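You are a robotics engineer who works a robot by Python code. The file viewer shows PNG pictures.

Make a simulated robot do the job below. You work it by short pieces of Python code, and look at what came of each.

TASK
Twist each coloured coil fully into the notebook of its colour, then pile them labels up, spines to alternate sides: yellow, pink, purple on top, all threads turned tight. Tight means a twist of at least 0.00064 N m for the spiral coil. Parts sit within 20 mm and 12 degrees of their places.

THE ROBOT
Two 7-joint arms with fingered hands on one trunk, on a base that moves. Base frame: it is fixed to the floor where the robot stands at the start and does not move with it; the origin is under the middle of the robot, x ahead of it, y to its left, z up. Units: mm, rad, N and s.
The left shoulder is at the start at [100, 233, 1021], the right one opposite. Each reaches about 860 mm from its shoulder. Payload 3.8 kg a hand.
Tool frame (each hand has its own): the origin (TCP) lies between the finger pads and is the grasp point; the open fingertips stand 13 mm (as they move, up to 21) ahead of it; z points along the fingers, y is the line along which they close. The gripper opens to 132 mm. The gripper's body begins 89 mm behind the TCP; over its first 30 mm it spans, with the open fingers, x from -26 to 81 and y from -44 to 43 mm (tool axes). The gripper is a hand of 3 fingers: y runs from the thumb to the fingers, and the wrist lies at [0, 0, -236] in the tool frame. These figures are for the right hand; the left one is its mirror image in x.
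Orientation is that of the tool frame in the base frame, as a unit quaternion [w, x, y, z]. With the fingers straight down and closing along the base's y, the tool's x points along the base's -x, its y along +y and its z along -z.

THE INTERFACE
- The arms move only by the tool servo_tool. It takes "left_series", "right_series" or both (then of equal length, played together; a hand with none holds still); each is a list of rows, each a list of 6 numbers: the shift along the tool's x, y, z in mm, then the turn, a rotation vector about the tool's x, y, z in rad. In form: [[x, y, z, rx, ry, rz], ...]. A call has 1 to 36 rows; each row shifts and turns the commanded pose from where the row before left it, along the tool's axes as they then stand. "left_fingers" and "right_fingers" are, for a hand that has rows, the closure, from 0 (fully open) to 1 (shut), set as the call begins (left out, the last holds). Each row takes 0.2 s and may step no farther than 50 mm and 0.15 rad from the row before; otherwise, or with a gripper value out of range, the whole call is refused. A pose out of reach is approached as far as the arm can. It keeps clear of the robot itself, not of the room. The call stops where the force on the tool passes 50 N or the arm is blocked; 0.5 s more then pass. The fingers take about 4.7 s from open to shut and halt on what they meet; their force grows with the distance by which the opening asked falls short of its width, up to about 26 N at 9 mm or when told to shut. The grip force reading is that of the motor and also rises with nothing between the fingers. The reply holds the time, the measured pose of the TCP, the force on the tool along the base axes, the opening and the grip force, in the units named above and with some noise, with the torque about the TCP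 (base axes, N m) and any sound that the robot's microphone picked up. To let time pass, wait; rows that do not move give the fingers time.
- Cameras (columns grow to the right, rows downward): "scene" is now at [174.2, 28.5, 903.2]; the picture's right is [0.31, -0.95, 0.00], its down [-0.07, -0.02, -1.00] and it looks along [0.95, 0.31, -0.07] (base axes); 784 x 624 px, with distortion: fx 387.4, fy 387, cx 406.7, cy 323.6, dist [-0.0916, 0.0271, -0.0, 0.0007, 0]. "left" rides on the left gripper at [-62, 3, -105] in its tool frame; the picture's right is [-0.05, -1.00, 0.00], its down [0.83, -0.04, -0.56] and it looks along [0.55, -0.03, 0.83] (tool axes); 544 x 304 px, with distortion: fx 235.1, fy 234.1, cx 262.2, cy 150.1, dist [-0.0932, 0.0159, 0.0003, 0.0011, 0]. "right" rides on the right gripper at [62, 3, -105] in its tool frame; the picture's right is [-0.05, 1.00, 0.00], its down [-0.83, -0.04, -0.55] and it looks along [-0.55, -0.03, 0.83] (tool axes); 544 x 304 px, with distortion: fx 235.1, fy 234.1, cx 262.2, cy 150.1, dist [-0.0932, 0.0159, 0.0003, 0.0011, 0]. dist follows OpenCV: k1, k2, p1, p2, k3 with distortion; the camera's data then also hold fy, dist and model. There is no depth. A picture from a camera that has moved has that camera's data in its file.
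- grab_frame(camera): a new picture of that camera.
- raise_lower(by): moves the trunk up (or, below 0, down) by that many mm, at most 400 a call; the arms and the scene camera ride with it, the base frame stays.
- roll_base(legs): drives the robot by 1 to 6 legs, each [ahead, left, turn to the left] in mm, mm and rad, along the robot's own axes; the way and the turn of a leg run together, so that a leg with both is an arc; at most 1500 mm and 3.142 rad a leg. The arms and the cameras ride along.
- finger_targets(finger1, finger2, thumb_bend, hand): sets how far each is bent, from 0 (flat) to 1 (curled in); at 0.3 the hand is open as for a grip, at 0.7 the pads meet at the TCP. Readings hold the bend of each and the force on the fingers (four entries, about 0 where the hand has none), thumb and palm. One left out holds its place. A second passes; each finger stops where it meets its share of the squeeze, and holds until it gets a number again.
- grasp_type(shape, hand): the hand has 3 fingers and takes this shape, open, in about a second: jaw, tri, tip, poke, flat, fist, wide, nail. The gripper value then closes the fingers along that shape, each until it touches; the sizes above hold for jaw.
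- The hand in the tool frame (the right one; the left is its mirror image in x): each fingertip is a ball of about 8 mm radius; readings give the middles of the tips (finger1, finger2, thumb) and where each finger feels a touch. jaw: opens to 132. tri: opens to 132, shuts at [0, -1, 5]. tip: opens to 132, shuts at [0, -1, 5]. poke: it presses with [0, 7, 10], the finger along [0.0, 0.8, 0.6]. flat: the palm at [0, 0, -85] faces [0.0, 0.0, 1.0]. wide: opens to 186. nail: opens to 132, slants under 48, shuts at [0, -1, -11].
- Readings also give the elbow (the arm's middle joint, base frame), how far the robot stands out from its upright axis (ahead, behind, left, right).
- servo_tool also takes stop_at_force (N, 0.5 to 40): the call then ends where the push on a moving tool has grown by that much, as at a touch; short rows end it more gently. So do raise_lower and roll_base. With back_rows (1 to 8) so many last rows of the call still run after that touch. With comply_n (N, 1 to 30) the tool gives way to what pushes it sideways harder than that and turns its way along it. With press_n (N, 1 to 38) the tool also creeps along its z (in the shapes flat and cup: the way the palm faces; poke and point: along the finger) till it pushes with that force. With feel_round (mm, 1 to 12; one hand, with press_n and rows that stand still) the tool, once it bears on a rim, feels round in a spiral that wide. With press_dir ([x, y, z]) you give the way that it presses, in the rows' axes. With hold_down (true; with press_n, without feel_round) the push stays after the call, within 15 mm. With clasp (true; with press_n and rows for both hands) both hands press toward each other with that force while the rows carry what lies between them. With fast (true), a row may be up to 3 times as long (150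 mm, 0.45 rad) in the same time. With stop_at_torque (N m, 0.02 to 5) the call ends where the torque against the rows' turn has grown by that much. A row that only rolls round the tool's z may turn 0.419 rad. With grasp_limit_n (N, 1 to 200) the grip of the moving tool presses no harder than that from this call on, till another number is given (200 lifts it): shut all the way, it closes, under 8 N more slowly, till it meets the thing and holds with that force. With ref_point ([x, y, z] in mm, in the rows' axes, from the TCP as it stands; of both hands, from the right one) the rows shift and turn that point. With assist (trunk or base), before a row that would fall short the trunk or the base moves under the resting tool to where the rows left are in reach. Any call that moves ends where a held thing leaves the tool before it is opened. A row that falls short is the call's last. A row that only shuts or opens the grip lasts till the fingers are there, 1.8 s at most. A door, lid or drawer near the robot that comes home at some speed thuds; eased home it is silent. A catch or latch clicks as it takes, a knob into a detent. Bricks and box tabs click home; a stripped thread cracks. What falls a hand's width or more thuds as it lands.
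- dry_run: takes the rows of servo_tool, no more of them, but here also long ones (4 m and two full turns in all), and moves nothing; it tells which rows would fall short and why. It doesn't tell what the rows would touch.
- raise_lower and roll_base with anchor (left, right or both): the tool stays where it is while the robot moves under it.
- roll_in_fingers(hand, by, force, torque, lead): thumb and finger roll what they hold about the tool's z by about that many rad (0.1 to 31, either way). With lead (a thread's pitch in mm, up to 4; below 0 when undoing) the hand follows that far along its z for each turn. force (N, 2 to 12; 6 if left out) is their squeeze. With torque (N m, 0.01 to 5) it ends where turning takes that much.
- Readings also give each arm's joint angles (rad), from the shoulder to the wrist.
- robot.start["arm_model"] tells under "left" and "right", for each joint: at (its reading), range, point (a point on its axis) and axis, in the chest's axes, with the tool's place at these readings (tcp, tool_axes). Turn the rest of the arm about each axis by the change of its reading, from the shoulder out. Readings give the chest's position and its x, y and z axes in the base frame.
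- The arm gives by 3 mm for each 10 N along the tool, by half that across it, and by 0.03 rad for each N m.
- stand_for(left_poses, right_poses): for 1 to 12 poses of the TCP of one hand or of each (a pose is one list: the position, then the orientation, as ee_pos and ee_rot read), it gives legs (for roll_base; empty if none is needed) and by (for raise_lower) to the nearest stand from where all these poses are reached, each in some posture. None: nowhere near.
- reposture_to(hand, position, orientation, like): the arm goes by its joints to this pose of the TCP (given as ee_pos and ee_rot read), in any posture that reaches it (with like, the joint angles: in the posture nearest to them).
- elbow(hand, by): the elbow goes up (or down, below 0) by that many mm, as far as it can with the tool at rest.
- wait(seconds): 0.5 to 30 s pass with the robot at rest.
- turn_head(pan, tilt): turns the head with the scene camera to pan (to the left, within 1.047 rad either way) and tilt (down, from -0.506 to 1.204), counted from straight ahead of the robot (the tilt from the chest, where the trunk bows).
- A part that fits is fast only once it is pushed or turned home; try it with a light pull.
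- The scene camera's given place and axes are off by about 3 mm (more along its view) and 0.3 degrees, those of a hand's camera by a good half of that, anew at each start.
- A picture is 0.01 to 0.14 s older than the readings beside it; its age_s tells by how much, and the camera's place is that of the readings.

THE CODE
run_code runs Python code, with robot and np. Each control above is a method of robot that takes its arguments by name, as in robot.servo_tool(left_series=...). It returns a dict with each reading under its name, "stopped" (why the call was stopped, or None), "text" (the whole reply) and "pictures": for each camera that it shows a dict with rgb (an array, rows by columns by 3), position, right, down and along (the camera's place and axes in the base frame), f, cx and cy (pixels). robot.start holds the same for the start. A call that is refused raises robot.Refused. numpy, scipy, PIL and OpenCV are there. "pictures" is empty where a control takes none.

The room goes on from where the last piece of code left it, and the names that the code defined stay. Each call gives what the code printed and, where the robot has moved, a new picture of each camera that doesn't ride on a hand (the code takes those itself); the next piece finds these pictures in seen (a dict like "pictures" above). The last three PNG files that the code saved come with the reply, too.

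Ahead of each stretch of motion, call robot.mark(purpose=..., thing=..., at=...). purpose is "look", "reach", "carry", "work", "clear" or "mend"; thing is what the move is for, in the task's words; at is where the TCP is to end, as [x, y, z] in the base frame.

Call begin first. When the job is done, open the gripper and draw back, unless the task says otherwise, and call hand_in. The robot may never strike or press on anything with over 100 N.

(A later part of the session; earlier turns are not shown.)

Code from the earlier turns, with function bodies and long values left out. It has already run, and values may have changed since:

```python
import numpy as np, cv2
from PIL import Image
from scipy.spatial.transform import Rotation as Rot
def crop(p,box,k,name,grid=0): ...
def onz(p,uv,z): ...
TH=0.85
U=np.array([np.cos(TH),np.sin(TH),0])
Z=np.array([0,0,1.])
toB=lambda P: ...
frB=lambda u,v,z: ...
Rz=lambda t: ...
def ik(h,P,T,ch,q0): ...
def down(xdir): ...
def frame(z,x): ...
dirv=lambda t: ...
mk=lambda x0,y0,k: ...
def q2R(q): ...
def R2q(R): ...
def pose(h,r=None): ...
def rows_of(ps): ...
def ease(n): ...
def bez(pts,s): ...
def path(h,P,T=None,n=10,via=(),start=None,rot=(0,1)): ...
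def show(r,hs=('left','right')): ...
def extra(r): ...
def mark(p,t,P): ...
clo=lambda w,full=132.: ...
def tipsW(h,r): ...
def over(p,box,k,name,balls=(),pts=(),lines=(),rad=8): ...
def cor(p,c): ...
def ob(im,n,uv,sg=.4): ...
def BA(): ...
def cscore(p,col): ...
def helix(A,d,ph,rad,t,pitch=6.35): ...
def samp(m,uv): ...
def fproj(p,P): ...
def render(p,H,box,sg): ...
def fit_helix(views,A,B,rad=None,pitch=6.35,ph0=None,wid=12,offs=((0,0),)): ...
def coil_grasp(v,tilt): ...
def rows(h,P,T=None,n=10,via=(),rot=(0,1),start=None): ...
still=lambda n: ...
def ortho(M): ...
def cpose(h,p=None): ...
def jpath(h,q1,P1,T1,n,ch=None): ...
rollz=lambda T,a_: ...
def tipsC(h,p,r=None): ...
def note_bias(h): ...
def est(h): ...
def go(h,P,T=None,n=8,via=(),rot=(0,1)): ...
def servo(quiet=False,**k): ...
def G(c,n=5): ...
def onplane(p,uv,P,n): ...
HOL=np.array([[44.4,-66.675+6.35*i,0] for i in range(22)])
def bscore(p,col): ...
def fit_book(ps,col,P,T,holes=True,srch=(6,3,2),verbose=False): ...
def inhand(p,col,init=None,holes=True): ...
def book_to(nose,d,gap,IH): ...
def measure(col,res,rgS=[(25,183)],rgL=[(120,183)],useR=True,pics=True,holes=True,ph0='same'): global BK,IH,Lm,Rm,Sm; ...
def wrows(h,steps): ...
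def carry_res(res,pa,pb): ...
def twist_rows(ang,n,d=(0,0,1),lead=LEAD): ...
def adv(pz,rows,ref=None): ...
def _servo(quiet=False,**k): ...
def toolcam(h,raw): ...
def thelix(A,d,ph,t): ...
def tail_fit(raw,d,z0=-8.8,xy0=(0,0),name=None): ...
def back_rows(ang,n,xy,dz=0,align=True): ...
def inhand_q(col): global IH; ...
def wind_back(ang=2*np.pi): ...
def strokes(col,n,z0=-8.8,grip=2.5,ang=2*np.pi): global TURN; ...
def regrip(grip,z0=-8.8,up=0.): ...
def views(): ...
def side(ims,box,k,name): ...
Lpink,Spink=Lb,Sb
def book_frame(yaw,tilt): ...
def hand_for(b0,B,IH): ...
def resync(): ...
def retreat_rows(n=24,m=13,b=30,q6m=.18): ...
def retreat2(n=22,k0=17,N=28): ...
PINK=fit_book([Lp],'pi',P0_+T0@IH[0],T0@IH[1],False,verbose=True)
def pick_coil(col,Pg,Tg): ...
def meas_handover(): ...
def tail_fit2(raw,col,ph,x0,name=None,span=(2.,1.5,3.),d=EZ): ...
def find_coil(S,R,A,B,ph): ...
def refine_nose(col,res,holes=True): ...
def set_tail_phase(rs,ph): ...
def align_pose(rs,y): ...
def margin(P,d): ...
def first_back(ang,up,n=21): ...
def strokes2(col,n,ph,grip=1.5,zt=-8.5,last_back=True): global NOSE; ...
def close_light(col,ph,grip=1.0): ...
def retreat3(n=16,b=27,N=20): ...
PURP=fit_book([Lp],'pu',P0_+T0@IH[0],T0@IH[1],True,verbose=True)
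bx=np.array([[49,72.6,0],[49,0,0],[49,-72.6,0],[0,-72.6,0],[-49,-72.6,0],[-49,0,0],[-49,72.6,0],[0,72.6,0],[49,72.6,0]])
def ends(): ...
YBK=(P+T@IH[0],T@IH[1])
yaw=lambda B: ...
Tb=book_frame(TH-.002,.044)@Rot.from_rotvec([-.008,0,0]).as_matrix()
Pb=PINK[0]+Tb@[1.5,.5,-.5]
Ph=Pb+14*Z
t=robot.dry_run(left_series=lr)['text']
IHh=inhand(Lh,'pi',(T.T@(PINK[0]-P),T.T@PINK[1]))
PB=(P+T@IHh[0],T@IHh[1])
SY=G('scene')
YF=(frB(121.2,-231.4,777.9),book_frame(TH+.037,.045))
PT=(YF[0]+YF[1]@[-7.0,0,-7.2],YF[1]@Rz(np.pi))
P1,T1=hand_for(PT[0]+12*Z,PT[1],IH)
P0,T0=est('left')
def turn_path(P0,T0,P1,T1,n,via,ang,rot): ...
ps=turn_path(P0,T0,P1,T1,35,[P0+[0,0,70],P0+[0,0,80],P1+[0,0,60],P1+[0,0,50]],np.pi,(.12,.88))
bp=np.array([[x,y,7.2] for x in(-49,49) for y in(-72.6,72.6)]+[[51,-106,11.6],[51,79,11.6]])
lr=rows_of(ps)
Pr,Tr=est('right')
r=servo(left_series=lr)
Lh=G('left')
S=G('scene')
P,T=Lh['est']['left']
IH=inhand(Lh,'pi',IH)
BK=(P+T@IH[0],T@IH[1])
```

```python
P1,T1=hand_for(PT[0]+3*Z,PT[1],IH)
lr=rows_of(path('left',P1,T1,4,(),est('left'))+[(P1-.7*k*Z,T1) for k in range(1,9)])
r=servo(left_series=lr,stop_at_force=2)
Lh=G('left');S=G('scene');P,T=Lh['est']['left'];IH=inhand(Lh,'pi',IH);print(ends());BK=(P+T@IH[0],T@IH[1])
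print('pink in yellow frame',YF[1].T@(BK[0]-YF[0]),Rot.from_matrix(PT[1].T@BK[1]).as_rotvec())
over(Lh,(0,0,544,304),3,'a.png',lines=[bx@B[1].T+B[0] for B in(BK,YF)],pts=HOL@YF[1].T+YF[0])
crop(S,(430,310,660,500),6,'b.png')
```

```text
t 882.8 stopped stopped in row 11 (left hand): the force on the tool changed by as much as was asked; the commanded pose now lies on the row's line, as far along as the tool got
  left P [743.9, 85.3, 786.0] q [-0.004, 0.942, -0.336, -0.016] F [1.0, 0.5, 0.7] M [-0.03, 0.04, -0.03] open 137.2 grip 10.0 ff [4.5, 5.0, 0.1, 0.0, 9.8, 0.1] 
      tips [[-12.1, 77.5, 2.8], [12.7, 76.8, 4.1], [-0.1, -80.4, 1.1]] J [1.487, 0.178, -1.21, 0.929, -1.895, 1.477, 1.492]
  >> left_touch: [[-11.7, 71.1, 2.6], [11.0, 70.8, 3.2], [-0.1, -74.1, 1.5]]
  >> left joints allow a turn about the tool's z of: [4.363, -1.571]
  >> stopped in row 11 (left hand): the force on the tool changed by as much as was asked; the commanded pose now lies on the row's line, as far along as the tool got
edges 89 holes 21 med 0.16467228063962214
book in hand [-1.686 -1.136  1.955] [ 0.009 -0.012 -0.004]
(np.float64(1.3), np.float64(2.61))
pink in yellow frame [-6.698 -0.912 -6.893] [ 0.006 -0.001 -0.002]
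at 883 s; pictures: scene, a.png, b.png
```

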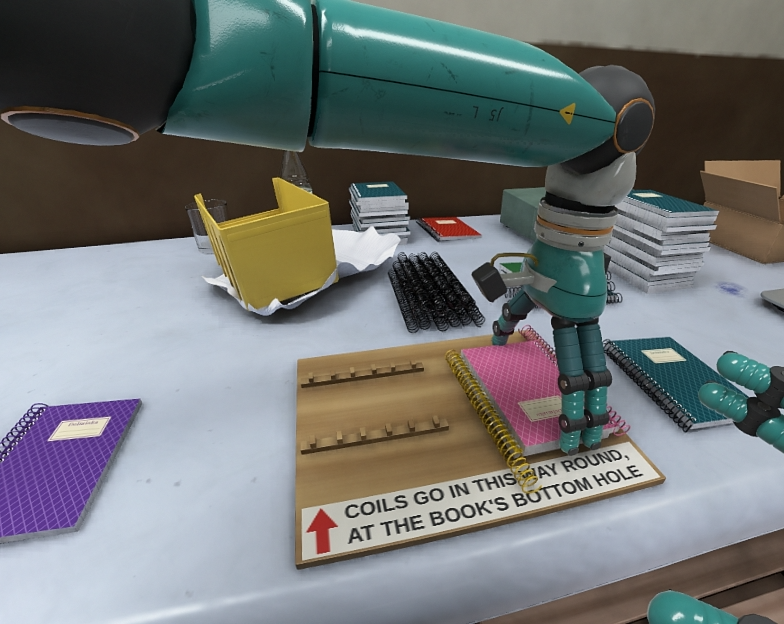

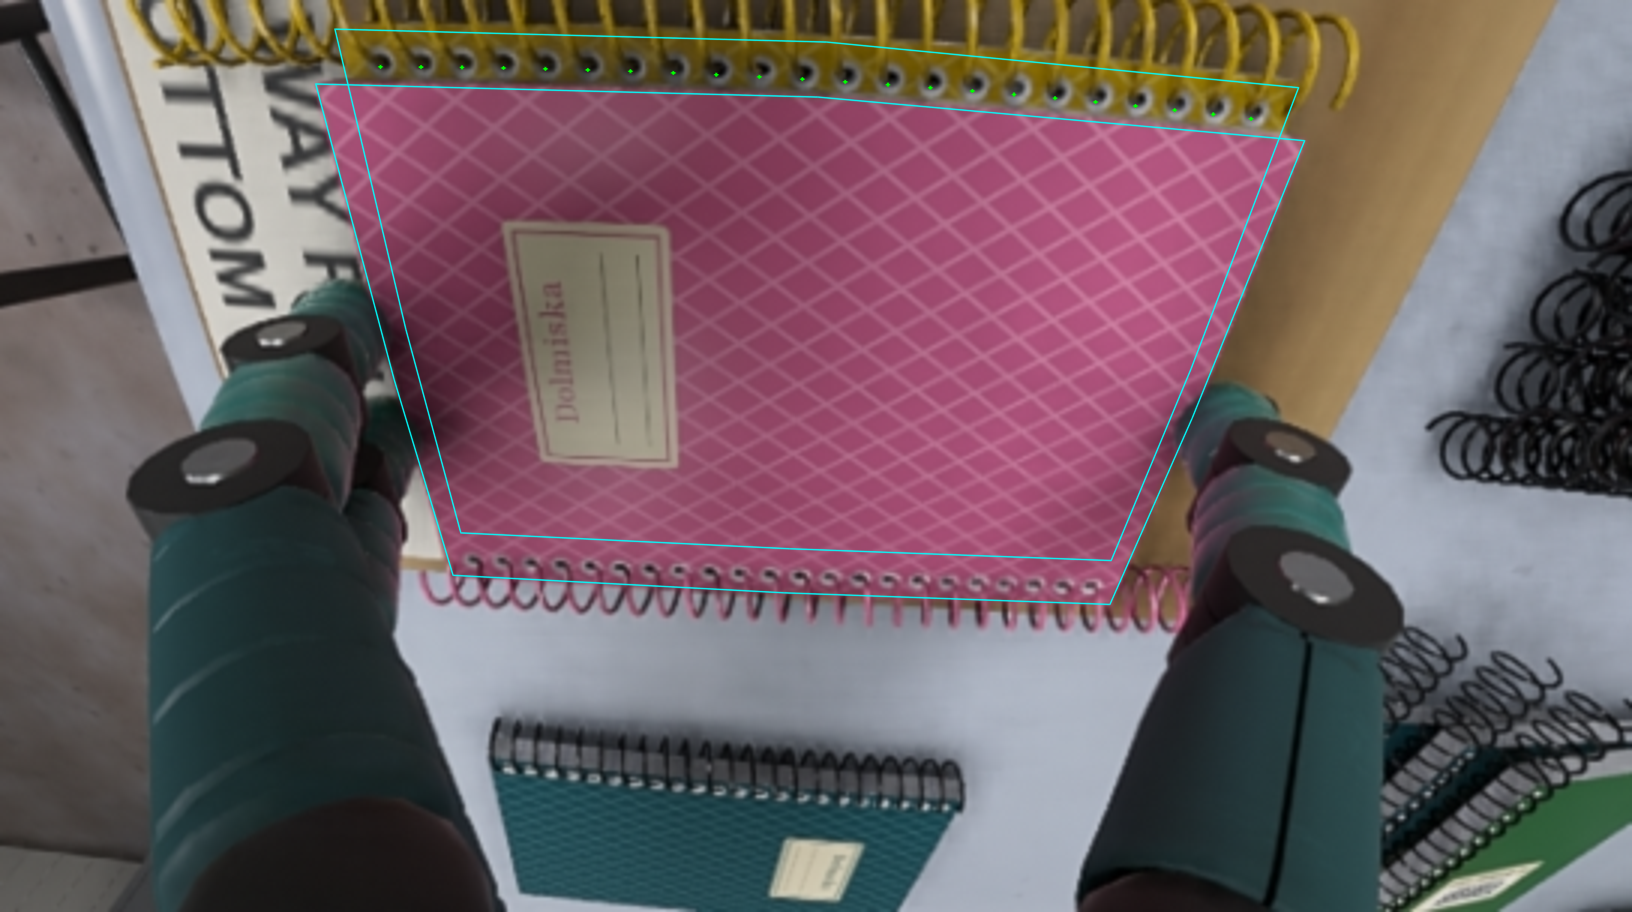

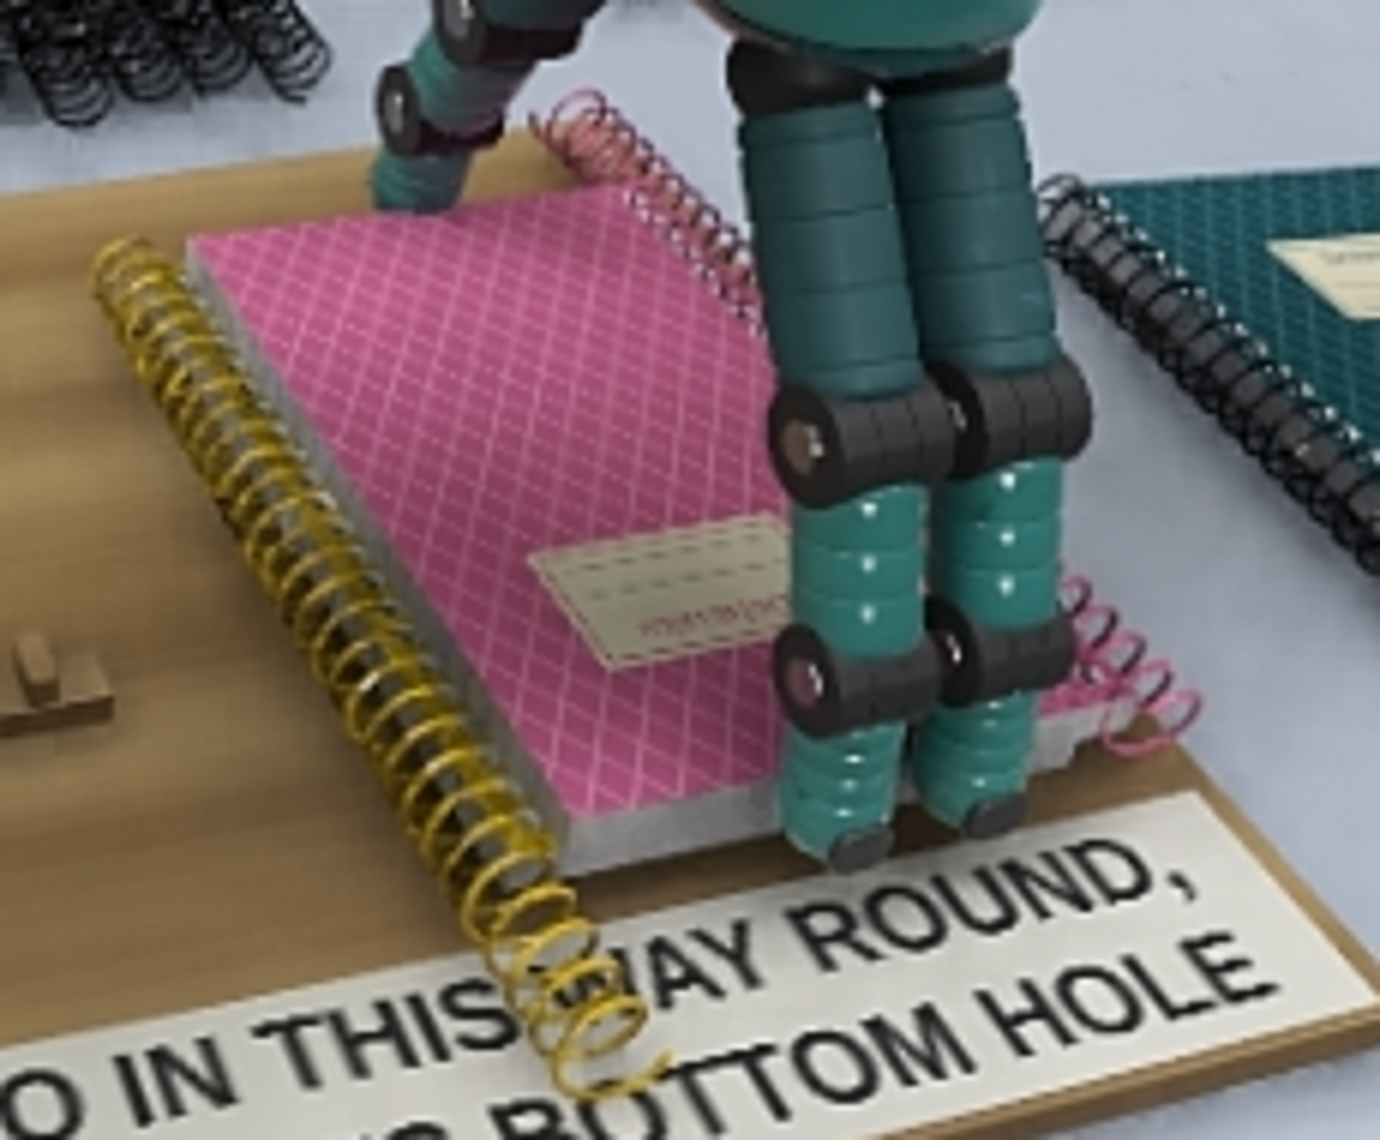

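```python
PKF=BK
IHt=(np.array([2.2,-1.7,.5]),Rot.from_rotvec([.012,0,-.003]).as_matrix()@Rz(np.pi))
Pb,Tb=hand_for(PURP[0]-1*U,book_frame(TH-.006,.045),IHt)
P0=est('left')[0];Ph=Pb+14*Z
via=[P0+[0,0,40],P0+[0,0,65],Ph+[0,0,70],Ph+[0,0,30]]
lr=still(1)+go('left',Ph,Tb,24,via=via,rot=(.15,.85))
print(np.array([toB(p) for p,_ in path('left',Ph,Tb,24,via,est('left'))]).round(0).T)
t=robot.dry_run(left_series=lr+[[0,0,15,0,0,0]])['text'];print(t);assert t.startswith('every')
mark('reach','purple notebook',Pb)
r=servo(left_series=lr,left_fingers=clo(155,186))
Lh=G('left');P,T=Lh['est']['left']
IHh=inhand(Lh,'pu',(T.T@(PURP[0]-P),T.T@PURP[1]));IHh=inhand(Lh,'pu',IHh);PB=(P+T@IHh[0],T@IHh[1]);print(toB(PB[0]),yaw(PB[1]),PB[1][2])
over(Lh,(0,0,544,304),3,'a.png',lines=[bx@PB[1].T+PB[0]],balls=(np.array(r['left_fingertips'])+[0,0,14])@T.T+P,rad=7)
SY=G('scene');over(SY,(430,310,660,500),6,'b.png',lines=[bx@PKF[1].T+PKF[0]])
```

```text
[[ 119.  119.  119.  119.  120.  120.  120.  120.  121.  122.  123.  124.  125.  126.  126.  127.  128.  129.  129.  129.  129.  130.  130.  130.  130.]
 [-240. -240. -240. -240. -238. -232. -220. -201. -174. -140. -101.  -59.  -14.   31.   74.  113.  146.  173.  193.  204.  210.  212.  213.  213.  213.]
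 [ 786.  788.  791.  796.  803.  810.  817.  824.  830.  834.  837.  838.  839.  837.  835.  831.  826.  820.  812.  805.  798.  792.  788.  786.  785.]]
every row is in reach
left fingertips at the last pose, as now bent (base frame): [[349.0, 342.0, 768.0], [368.0, 327.0, 765.0], [463.0, 452.0, 767.0]]
t 888.8 stopped None
  left P [411.5, 391.7, 784.9] q [-0.003, 0.934, -0.357, -0.021] F [-0.2, 1.2, -0.7] M [-0.01, 0.03, 0.03] open 154.7 grip 0.1 ff [0.1, 0.1, 0.1, 0.0, 0.0, 0.0] 
      tips [[-12.3, 85.6, -1.9], [11.2, 84.8, -2.5], [-0.6, -86.9, -3.2]] J [0.84, 1.506, -1.066, 2.108, -1.85, 1.206, 1.286]
  >> left joints allow a turn about the tool's z of: [4.189, -1.745]
edges 87 holes 22 med 0.12206308927352438
book in hand [ 1.827 -2.129 15.086] [-0.009 -0.015  3.136]
edges 87 holes 22 med 0.12265311556751612
book in hand [ 1.827 -2.13  15.086] [-0.009 -0.015  3.136]
[131.708 210.901 769.579] -0.005668455331772848 [ 0.047  0.002 -0.999]
at 889 s; pictures: scene, a.png, b.png
```

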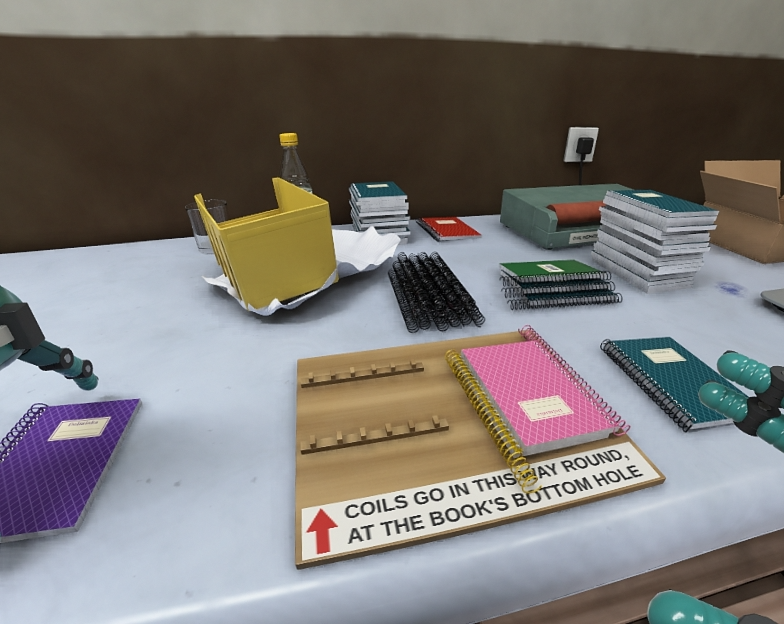

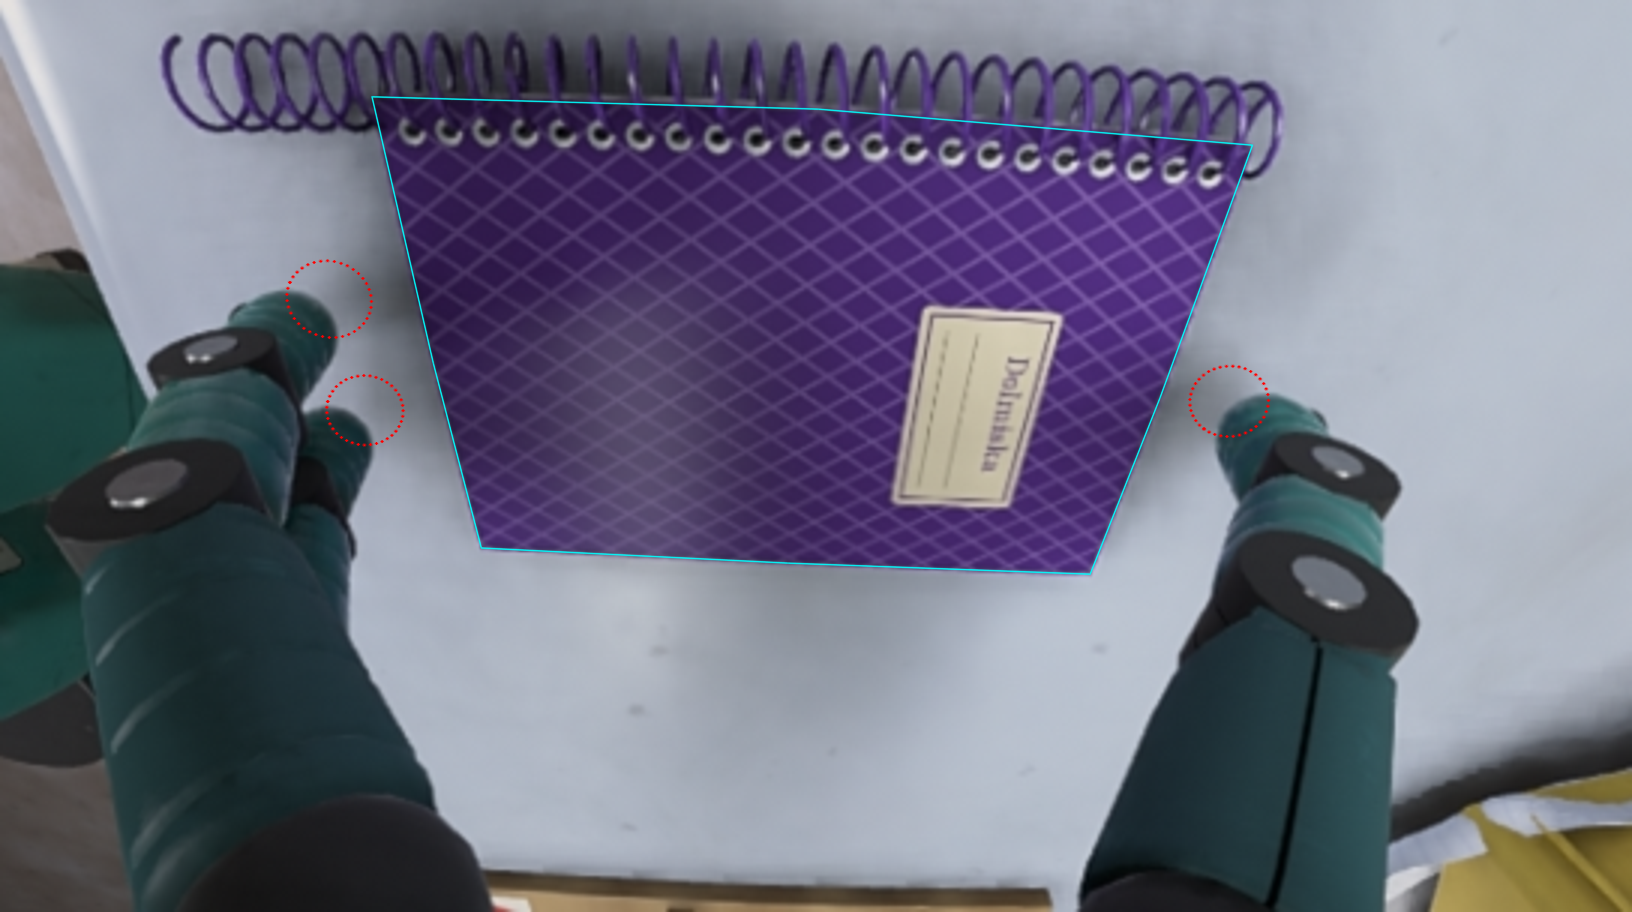

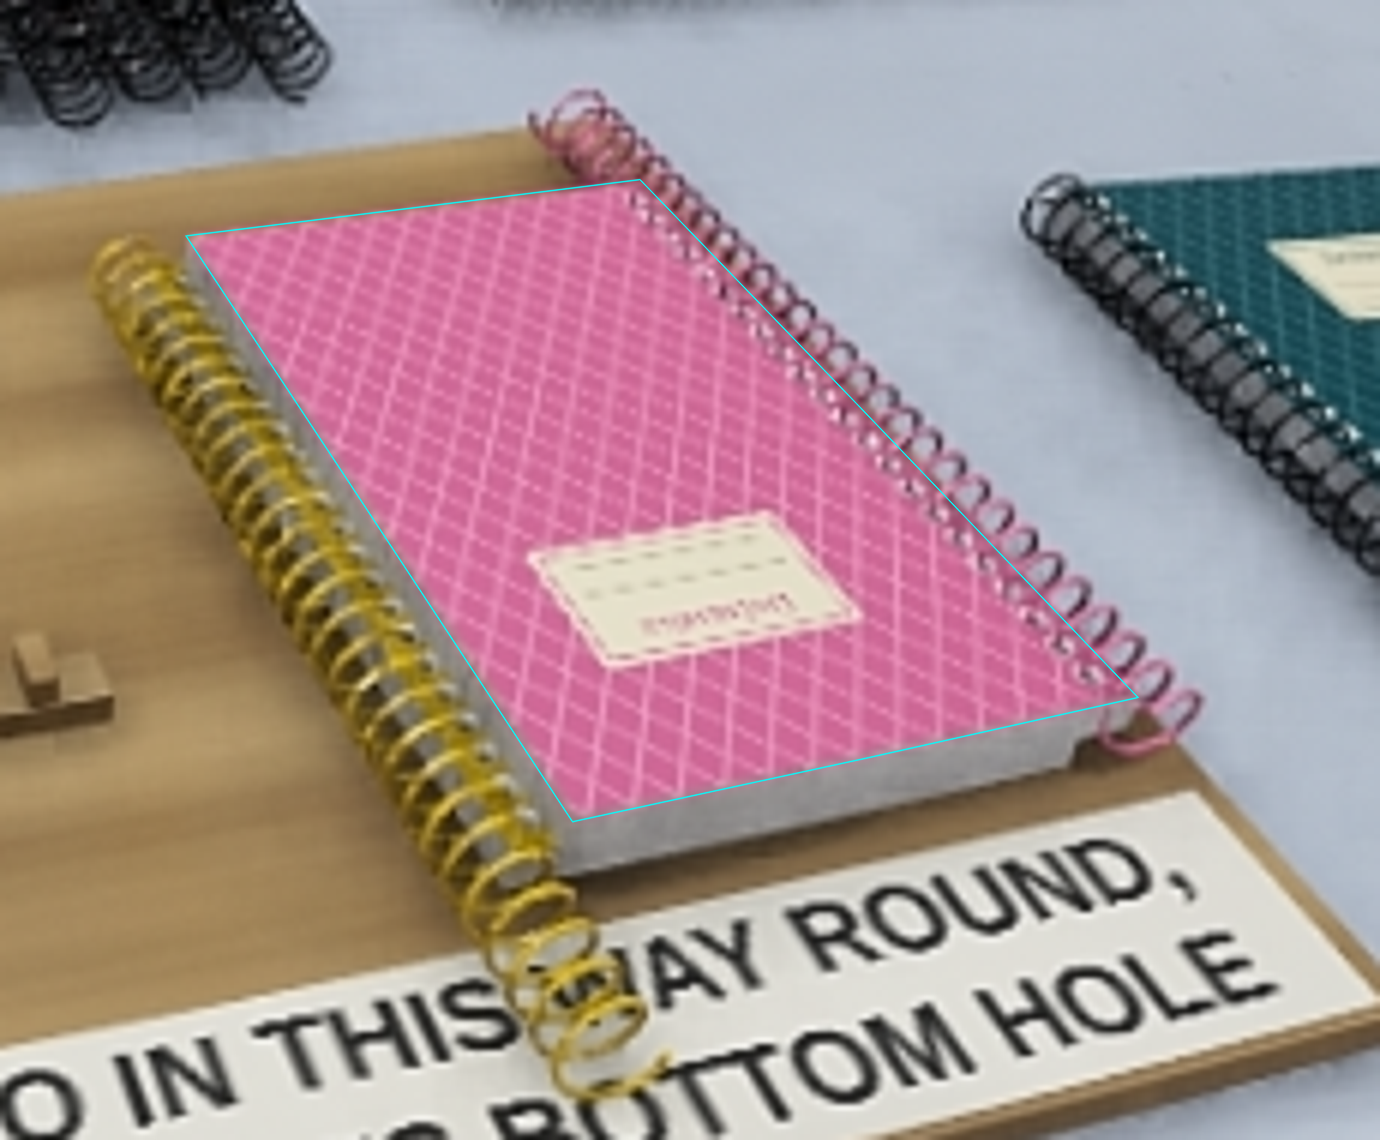

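```python
Lpu0=Lh
IHt=(np.array([1.8,-1.9,.3]),IHt[1])
P1,T1=hand_for(*PB,IHt)
r=servo(True,left_series=go('left',P1,T1,5),left_fingers=clo(150,186));print(r['left_finger forces'],r['left_wrist_force'])
assert max(r['left_finger forces'])<2
r=servo(left_series=still(4),left_fingers=clo(130,186),grasp_limit_n=10)
Lh=G('left');P,T=Lh['est']['left'];Lpu1=Lh
IH=inhand(Lh,'pu',(T.T@(PB[0]-P),T.T@PB[1]));print(ends())
assert 134<r['left_opening']<142 and min(r['left_finger forces'][:2])>2.5 and ends()[1]<2.2 and ends()[0]<3.5
PT=(YF[0]+YF[1]@[0,-.5,-15.2],YF[1]@Rot.from_rotvec([0,.02,0]).as_matrix())
P1,T1=hand_for(PT[0]+12*Z,PT[1],IH);P0,T0=est('left')
lr=go('left',P1,T1,28,via=[P0+[0,0,50],P0+[0,0,75],P1+[0,0,45],P1+[0,0,30]],rot=(.15,.85))
t=robot.dry_run(left_series=lr)['text'];assert t.startswith('every')
mark('carry','purple notebook',P1-12*Z)
r=servo(left_series=lr)
Lh=G('left');S=G('scene');P,T=Lh['est']['left'];IH=inhand(Lh,'pu',IH);print(ends());BK=(P+T@IH[0],T@IH[1])
print('purple in yellow frame',YF[1].T@(BK[0]-YF[0]),Rot.from_matrix(PT[1].T@BK[1]).as_rotvec())
over(Lh,(0,0,544,304),3,'a.png',lines=[bx@B[1].T+B[0] for B in(BK,YF)])
over(S,(430,310,660,500),6,'b.png',lines=[bx@B[1].T+B[0] for B in(BK,PKF)])
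```

```text
[0.8, 1.2, 0.0, 0.1, 3.0, 0.0] [0.2, -0.6, 2.9]
Traceback (most recent call last):
  File "code115", line 6, in <module>
    assert max(r['left_finger forces'])<2
           ^^^^^^^^^^^^^^^^^^^^^^^^^^^^^^
AssertionError
at 890 s; pictures: scene
```

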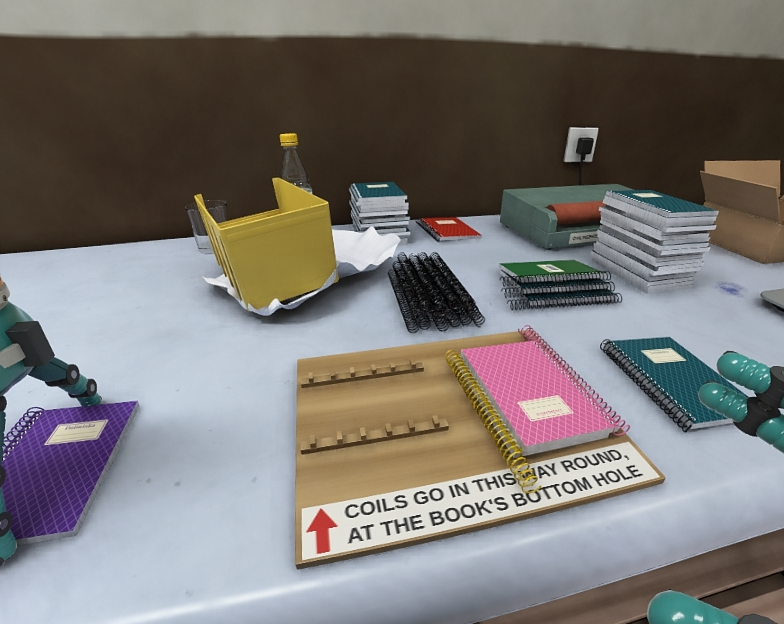

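```python
show(r,('left',))
Lh=G('left');P,T=Lh['est']['left']
IH=inhand(Lh,'pu',(T.T@(PB[0]-3*U-P),T.T@PB[1]));IH=inhand(Lh,'pu',IH);print(ends());B2=(P+T@IH[0],T@IH[1]);print(toB(B2[0]),yaw(B2[1]),B2[1][2],toB(P),toB(P1))
over(Lh,(0,0,544,304),3,'a.png',lines=[bx@B2[1].T+B2[0]])
```

```text
t 890.3 stopped None
  left P [409.7, 391.6, 770.0] q [-0.003, 0.934, -0.357, -0.026] F [0.2, -0.6, 2.9] M [0.03, -0.04, 0.05] open 147.1 grip 2.6 ff [0.8, 1.2, 0.0, 0.1, 3.0, 0.0] 
      tips [[-11.8, 80.5, 1.1], [11.5, 80.8, 1.7], [-0.5, -79.1, 0.7]] J [0.826, 1.473, -1.08, 2.079, -1.88, 1.203, 1.288]
  >> left_touch: [[-12.7, 74.1, 2.4], [11.6, 73.9, 1.8], [-0.5, -75.0, 4.2]]
  >> left joints allow a turn about the tool's z of: [4.363, -1.745]
edges 74 holes 22 med 0.1499267744931675
book in hand [1.566 1.467 0.447] [ 0.014 -0.024  3.122]
edges 74 holes 22 med 0.14873435662393583
book in hand [1.566 1.467 0.448] [ 0.014 -0.024  3.122]
(np.float64(1.56), np.float64(-0.67))
[128.311 211.283 769.443] 0.008192015855960633 [ 0.043  0.004 -0.999] [129.801 212.808 769.953] [129.826 212.701 769.983]
at 890 s; pictures: a.png
```

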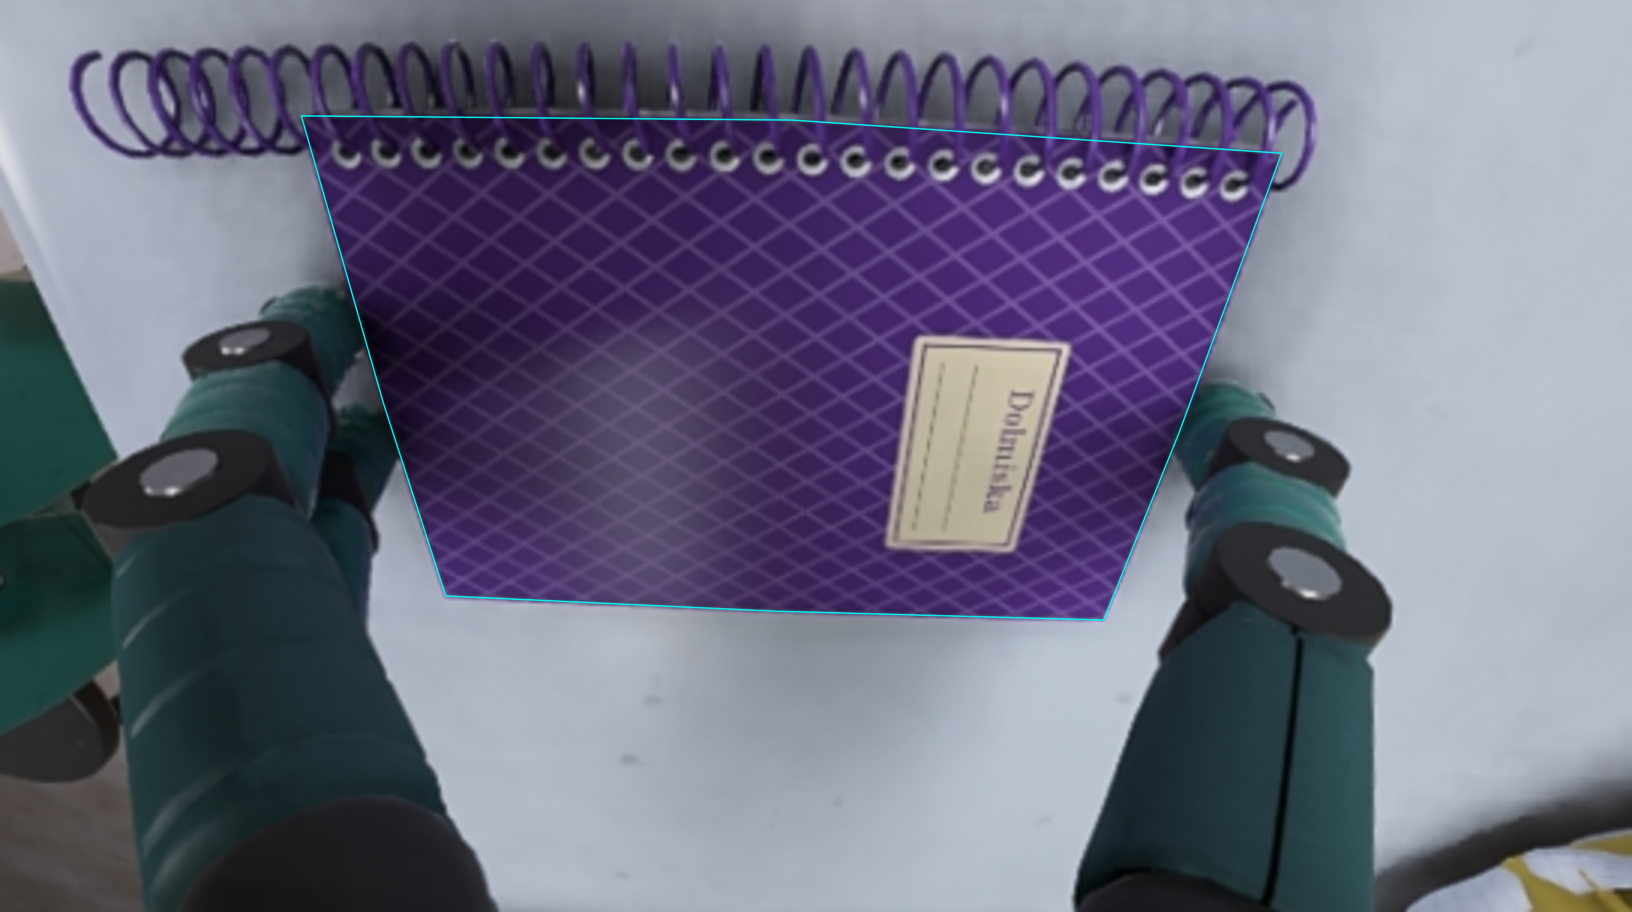

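```python
r=servo(left_series=still(4),left_fingers=clo(130,186),grasp_limit_n=10)
Lh=G('left');P,T=Lh['est']['left'];Lpu1=Lh
IH=inhand(Lh,'pu',IH);IH=inhand(Lh,'pu',IH);print(ends())
assert 134<r['left_opening']<143 and min(r['left_finger forces'][:2])>2.5 and ends()[1]<2.2 and ends()[0]<3.5
PT=(YF[0]+YF[1]@[0,-.5,-15.2],YF[1]@Rot.from_rotvec([0,.02,0]).as_matrix())
P1,T1=hand_for(PT[0]+12*Z,PT[1],IH);P0,T0=est('left')
lr=go('left',P1,T1,28,via=[P0+[0,0,50],P0+[0,0,75],P1+[0,0,45],P1+[0,0,30]],rot=(.15,.85))
t=robot.dry_run(left_series=lr)['text'];assert t.startswith('every')
mark('carry','purple notebook',P1-12*Z)
r=servo(left_series=lr)
Lh=G('left');S=G('scene');P,T=Lh['est']['left'];IH=inhand(Lh,'pu',IH);print(ends());BK=(P+T@IH[0],T@IH[1])
print('purple in yellow frame',YF[1].T@(BK[0]-YF[0]),Rot.from_matrix(PT[1].T@BK[1]).as_rotvec())
over(Lh,(0,0,544,304),3,'a.png',lines=[bx@B[1].T+B[0] for B in(BK,YF)])
over(S,(430,310,660,500),6,'b.png',lines=[bx@B[1].T+B[0] for B in(BK,PKF)])
```

```text
t 891.2 stopped None
  left P [410.1, 391.9, 770.5] q [-0.004, 0.934, -0.357, -0.026] F [-0.2, -1.0, 5.2] M [0.05, -0.04, -0.02] open 143.1 grip 10.2 ff [3.9, 3.9, 0.0, 0.0, 9.0, 0.0] 
      tips [[-12.4, 79.6, 1.1], [12.3, 79.5, 2.3], [0.3, -78.0, 1.4]] J [0.826, 1.475, -1.08, 2.08, -1.88, 1.201, 1.29]
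  >> left_mean force: [-0.58, -0.57, 4.06]
  >> left_touch: [[-12.4, 74.2, 2.2], [10.2, 74.0, 2.4], [-0.1, -73.7, 1.7]]
  >> right_mean force: [-0.18, -0.19, -0.15]
  >> left joints allow a turn about the tool's z of: [4.363, -1.745]
edges 75 holes 22 med 0.17184748694575802
book in hand [1.574 0.94  0.851] [ 0.015 -0.02   3.123]
edges 75 holes 22 med 0.170910624491853
book in hand [1.575 0.94  0.851] [ 0.015 -0.02   3.123]
(np.float64(1.79), np.float64(-0.08))
Traceback (most recent call last):
  File "code117", line 5, in <module>
    assert 134<r['left_opening']<143 and min(r['left_finger forces'][:2])>2.5 and ends()[1]<2.2 and ends()[0]<3.5
           ^^^^^^^^^^^^^^^^^^^^^^^^^^^^^^^^^^^^^^^^^^^^^^^^^^^^^^^^^^^^^^^^^^^^^^^^^^^^^^^^^^^^^^^^^^^^^^^^^^^^^^
AssertionError
at 891 s; pictures: scene
```

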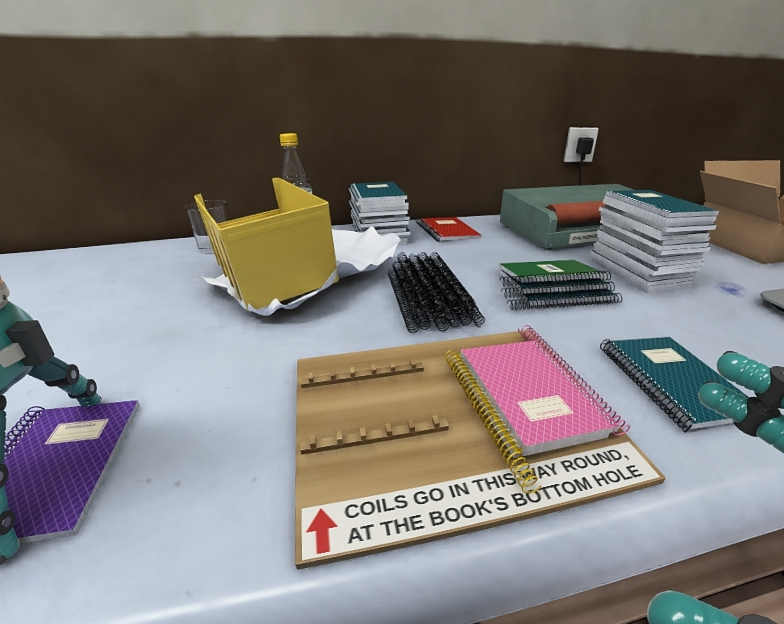

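```python
PT=(YF[0]+YF[1]@[0,-.5,-15.2],YF[1]@Rot.from_rotvec([0,.02,0]).as_matrix())
P1,T1=hand_for(PT[0]+12*Z,PT[1],IH);P0,T0=est('left')
lr=go('left',P1,T1,28,via=[P0+[0,0,45],P0+[0,0,60],P1+[0,0,35],P1+[0,0,25]],rot=(.15,.85))
t=robot.dry_run(left_series=lr)['text'];assert t.startswith('every')
mark('carry','purple notebook',P1-12*Z)
r=servo(left_series=lr)
Lh=G('left');S=G('scene');P,T=Lh['est']['left'];IH=inhand(Lh,'pu',IH);IH=inhand(Lh,'pu',IH);print(ends());BK=(P+T@IH[0],T@IH[1])
print('purple in yellow frame',YF[1].T@(BK[0]-YF[0]),Rot.from_matrix(PT[1].T@BK[1]).as_rotvec())
over(Lh,(0,0,544,304),3,'a.png',lines=[bx@B[1].T+B[0] for B in(BK,PKF)])
over(S,(430,310,660,500),6,'b.png',lines=[bx@B[1].T+B[0] for B in(BK,PKF)])
```

```text
t 892.7 stopped stopped in row 6 (left hand): the held thing left the tool; the commanded pose is now the measured one
  left P [416.0, 386.2, 793.7] q [-0.002, 0.934, -0.357, -0.027] F [0.0, -0.2, 0.3] M [0.0, 0.01, -0.03] open 130.3 grip 0.0 ff [0.1, 0.0, 0.0, 0.0, 0.0, 0.0] 
      tips [[-11.8, 71.4, 5.5], [11.3, 71.8, 6.6], [-0.1, -73.3, 4.7]] J [0.89, 1.496, -1.096, 2.112, -1.829, 1.234, 1.304]
  >> left joints allow a turn about the tool's z of: [4.363, -1.745]
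  >> stopped in row 6 (left hand): the held thing left the tool; the commanded pose is now the measured one
edges 15 holes 2 med 0.19656378704526187
book in hand [ -6.294   7.396 -46.052] [ 0.312 -1.132  2.884]
edges 15 holes 3 med 0.11832221910978152
book in hand [ -8.522   3.941 -65.789] [ 0.096 -1.212  2.804]
(np.float64(-13.26), np.float64(-118.32))
purple in yellow frame [444.169  22.098 -62.271] [-0.8   -0.095 -0.049]
at 893 s; pictures: scene, a.png, b.png
```

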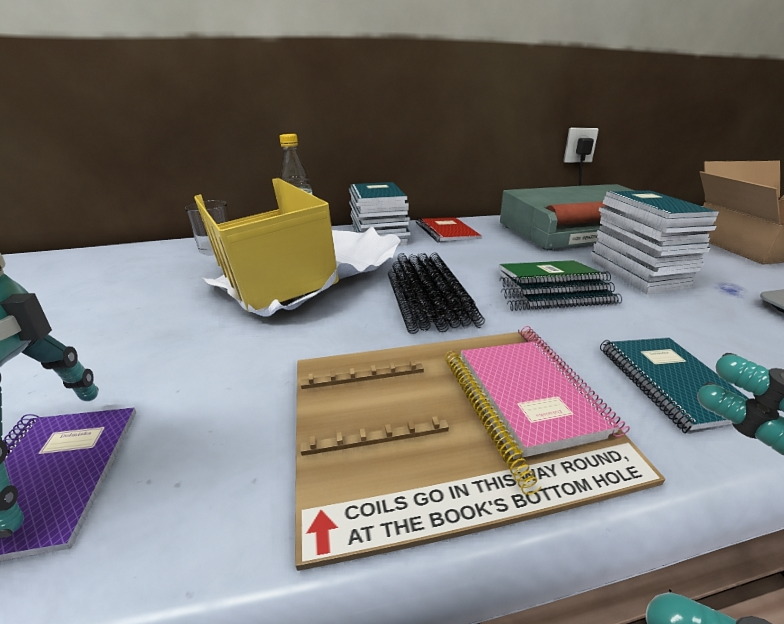

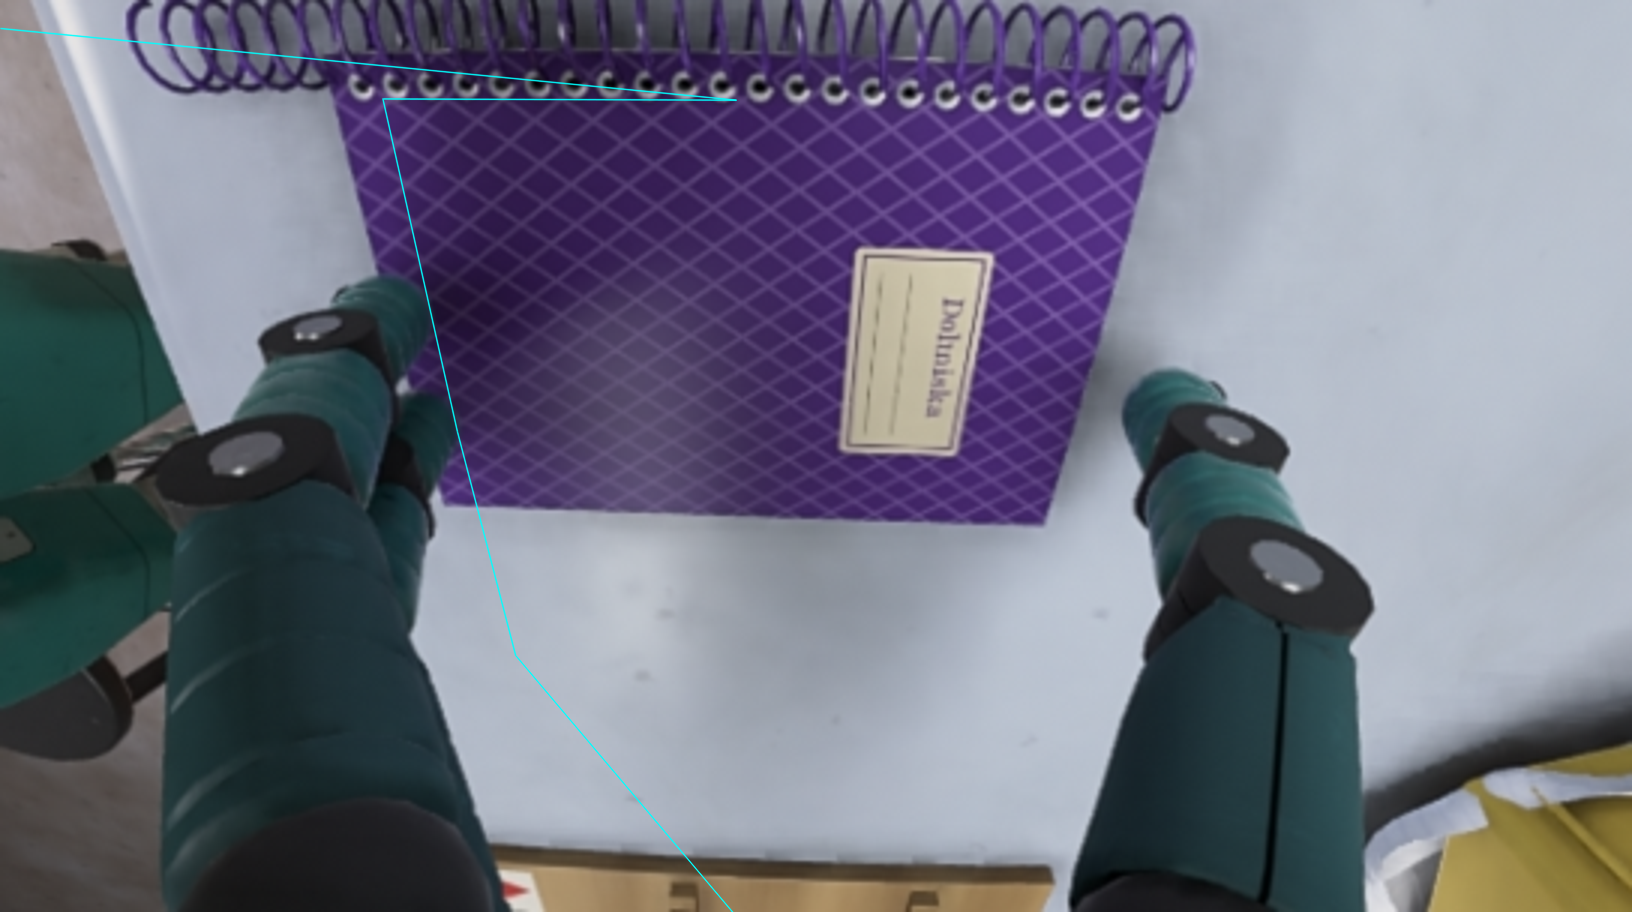

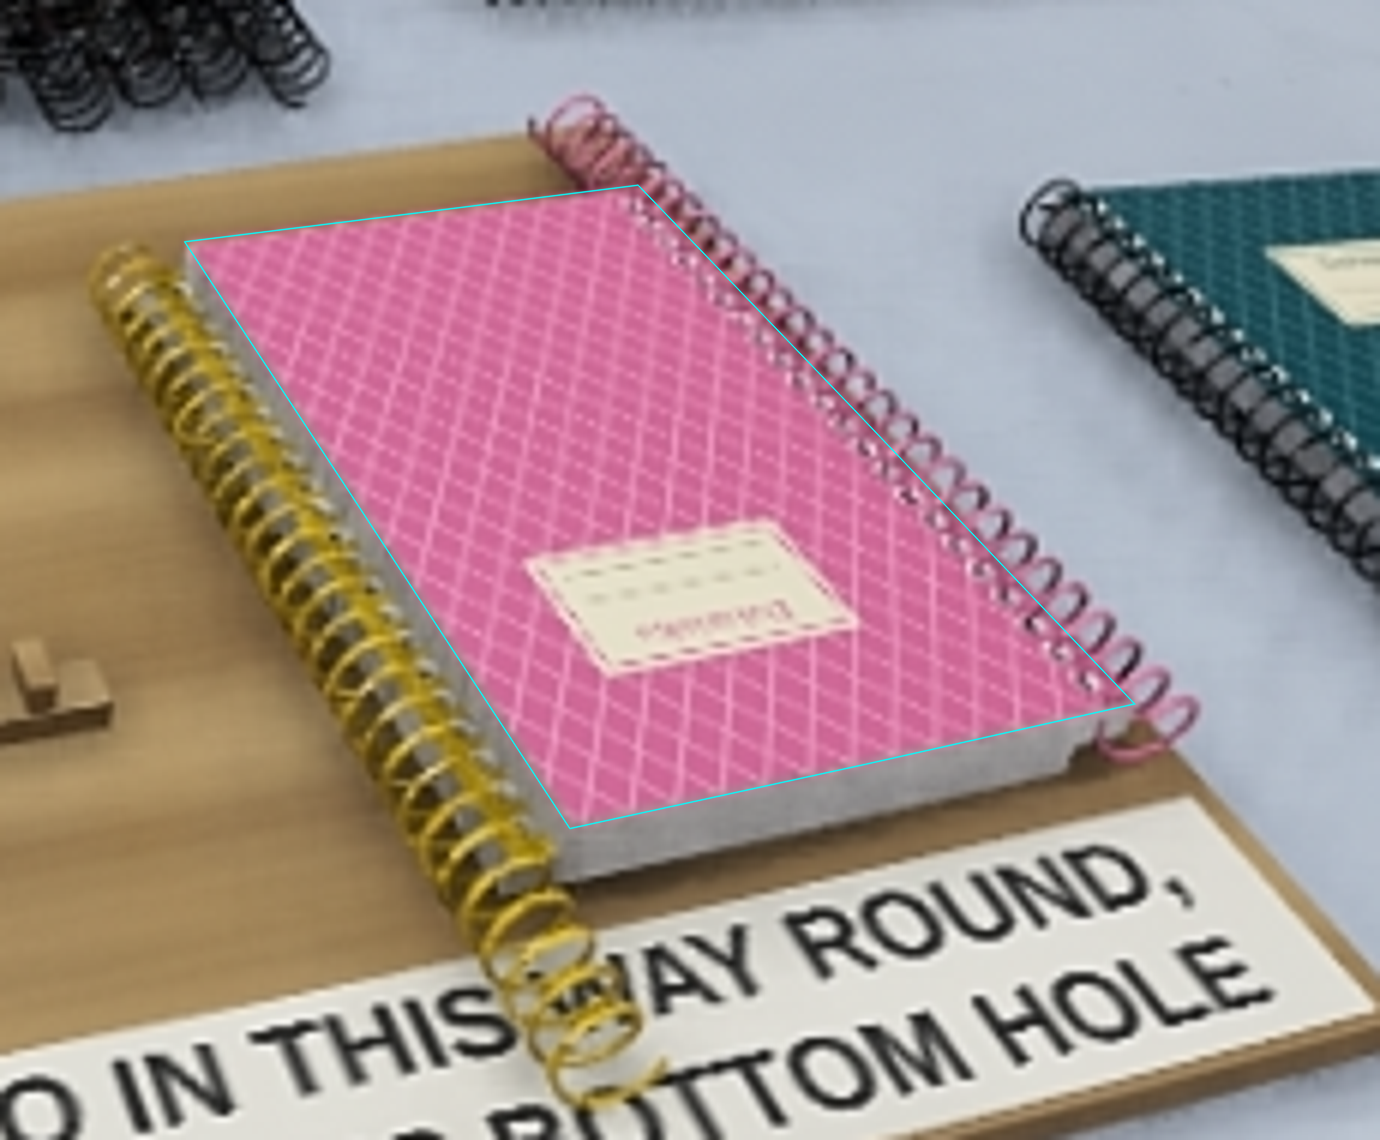

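```python
print([l for l in r['text'].split('\n') if 'sound' in l.lower() or 'thud' in l.lower() or 'heard' in l.lower()])
Lh=G('left');P,T=Lh['est']['left']
cs=[onz(Lh,np.array(q)/3-1/3,z) for q,z in [((443,504),767.5),((1045,524),767.5),((1168,75),771.7)]]
c0=(cs[0]+cs[2])/2;y0=np.arctan2(*(cs[1]-cs[0])[1::-1]);print(toB(c0),y0-TH)
PB=fit_book([Lh],'pu',c0,book_frame(y0,.045),True,verbose=True);PB=fit_book([Lh],'pu',*PB,True,verbose=True);print(toB(PB[0]),yaw(PB[1]),PB[1][2])
def tail_view(p,B,y0=-112,y1=-66,k=14,z=3.6):
    ys,xs=np.meshgrid(np.arange(y0,y1,1/k),np.arange(64,38,-1/k))
    X=np.stack([xs,ys,np.full_like(xs,z)],-1).reshape(-1,3)@B[1].T+B[0];uv=fproj(p,X)[0].reshape(*xs.shape,2).astype(np.float32)
    return cv2.remap(p['rgb'],uv[...,0],uv[...,1],cv2.INTER_CUBIC)
P_,T_=Lpu0['est']['left'];B0=(P_+T_@IHh[0],T_@IHh[1])
Image.fromarray(np.vstack([np.hstack([tail_view(p,B),tail_view(p,B,50,84)]) for p,B in((Lpu0,B0),(Lh,PB))])).save('a.png')
over(Lh,(0,0,544,304),3,'b.png',lines=[bx@PB[1].T+PB[0]])
```

```text
[]
[119.113 211.305 769.6  ] 0.01577718348737478
edges 72 holes 22 med 0.10142359596923689
edges 72 holes 22 med 0.10142340468541947
[119.391 211.419 770.105] 0.012262304133932145 [ 0.043 -0.001 -0.999]
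at 893 s; pictures: a.png, b.png
```

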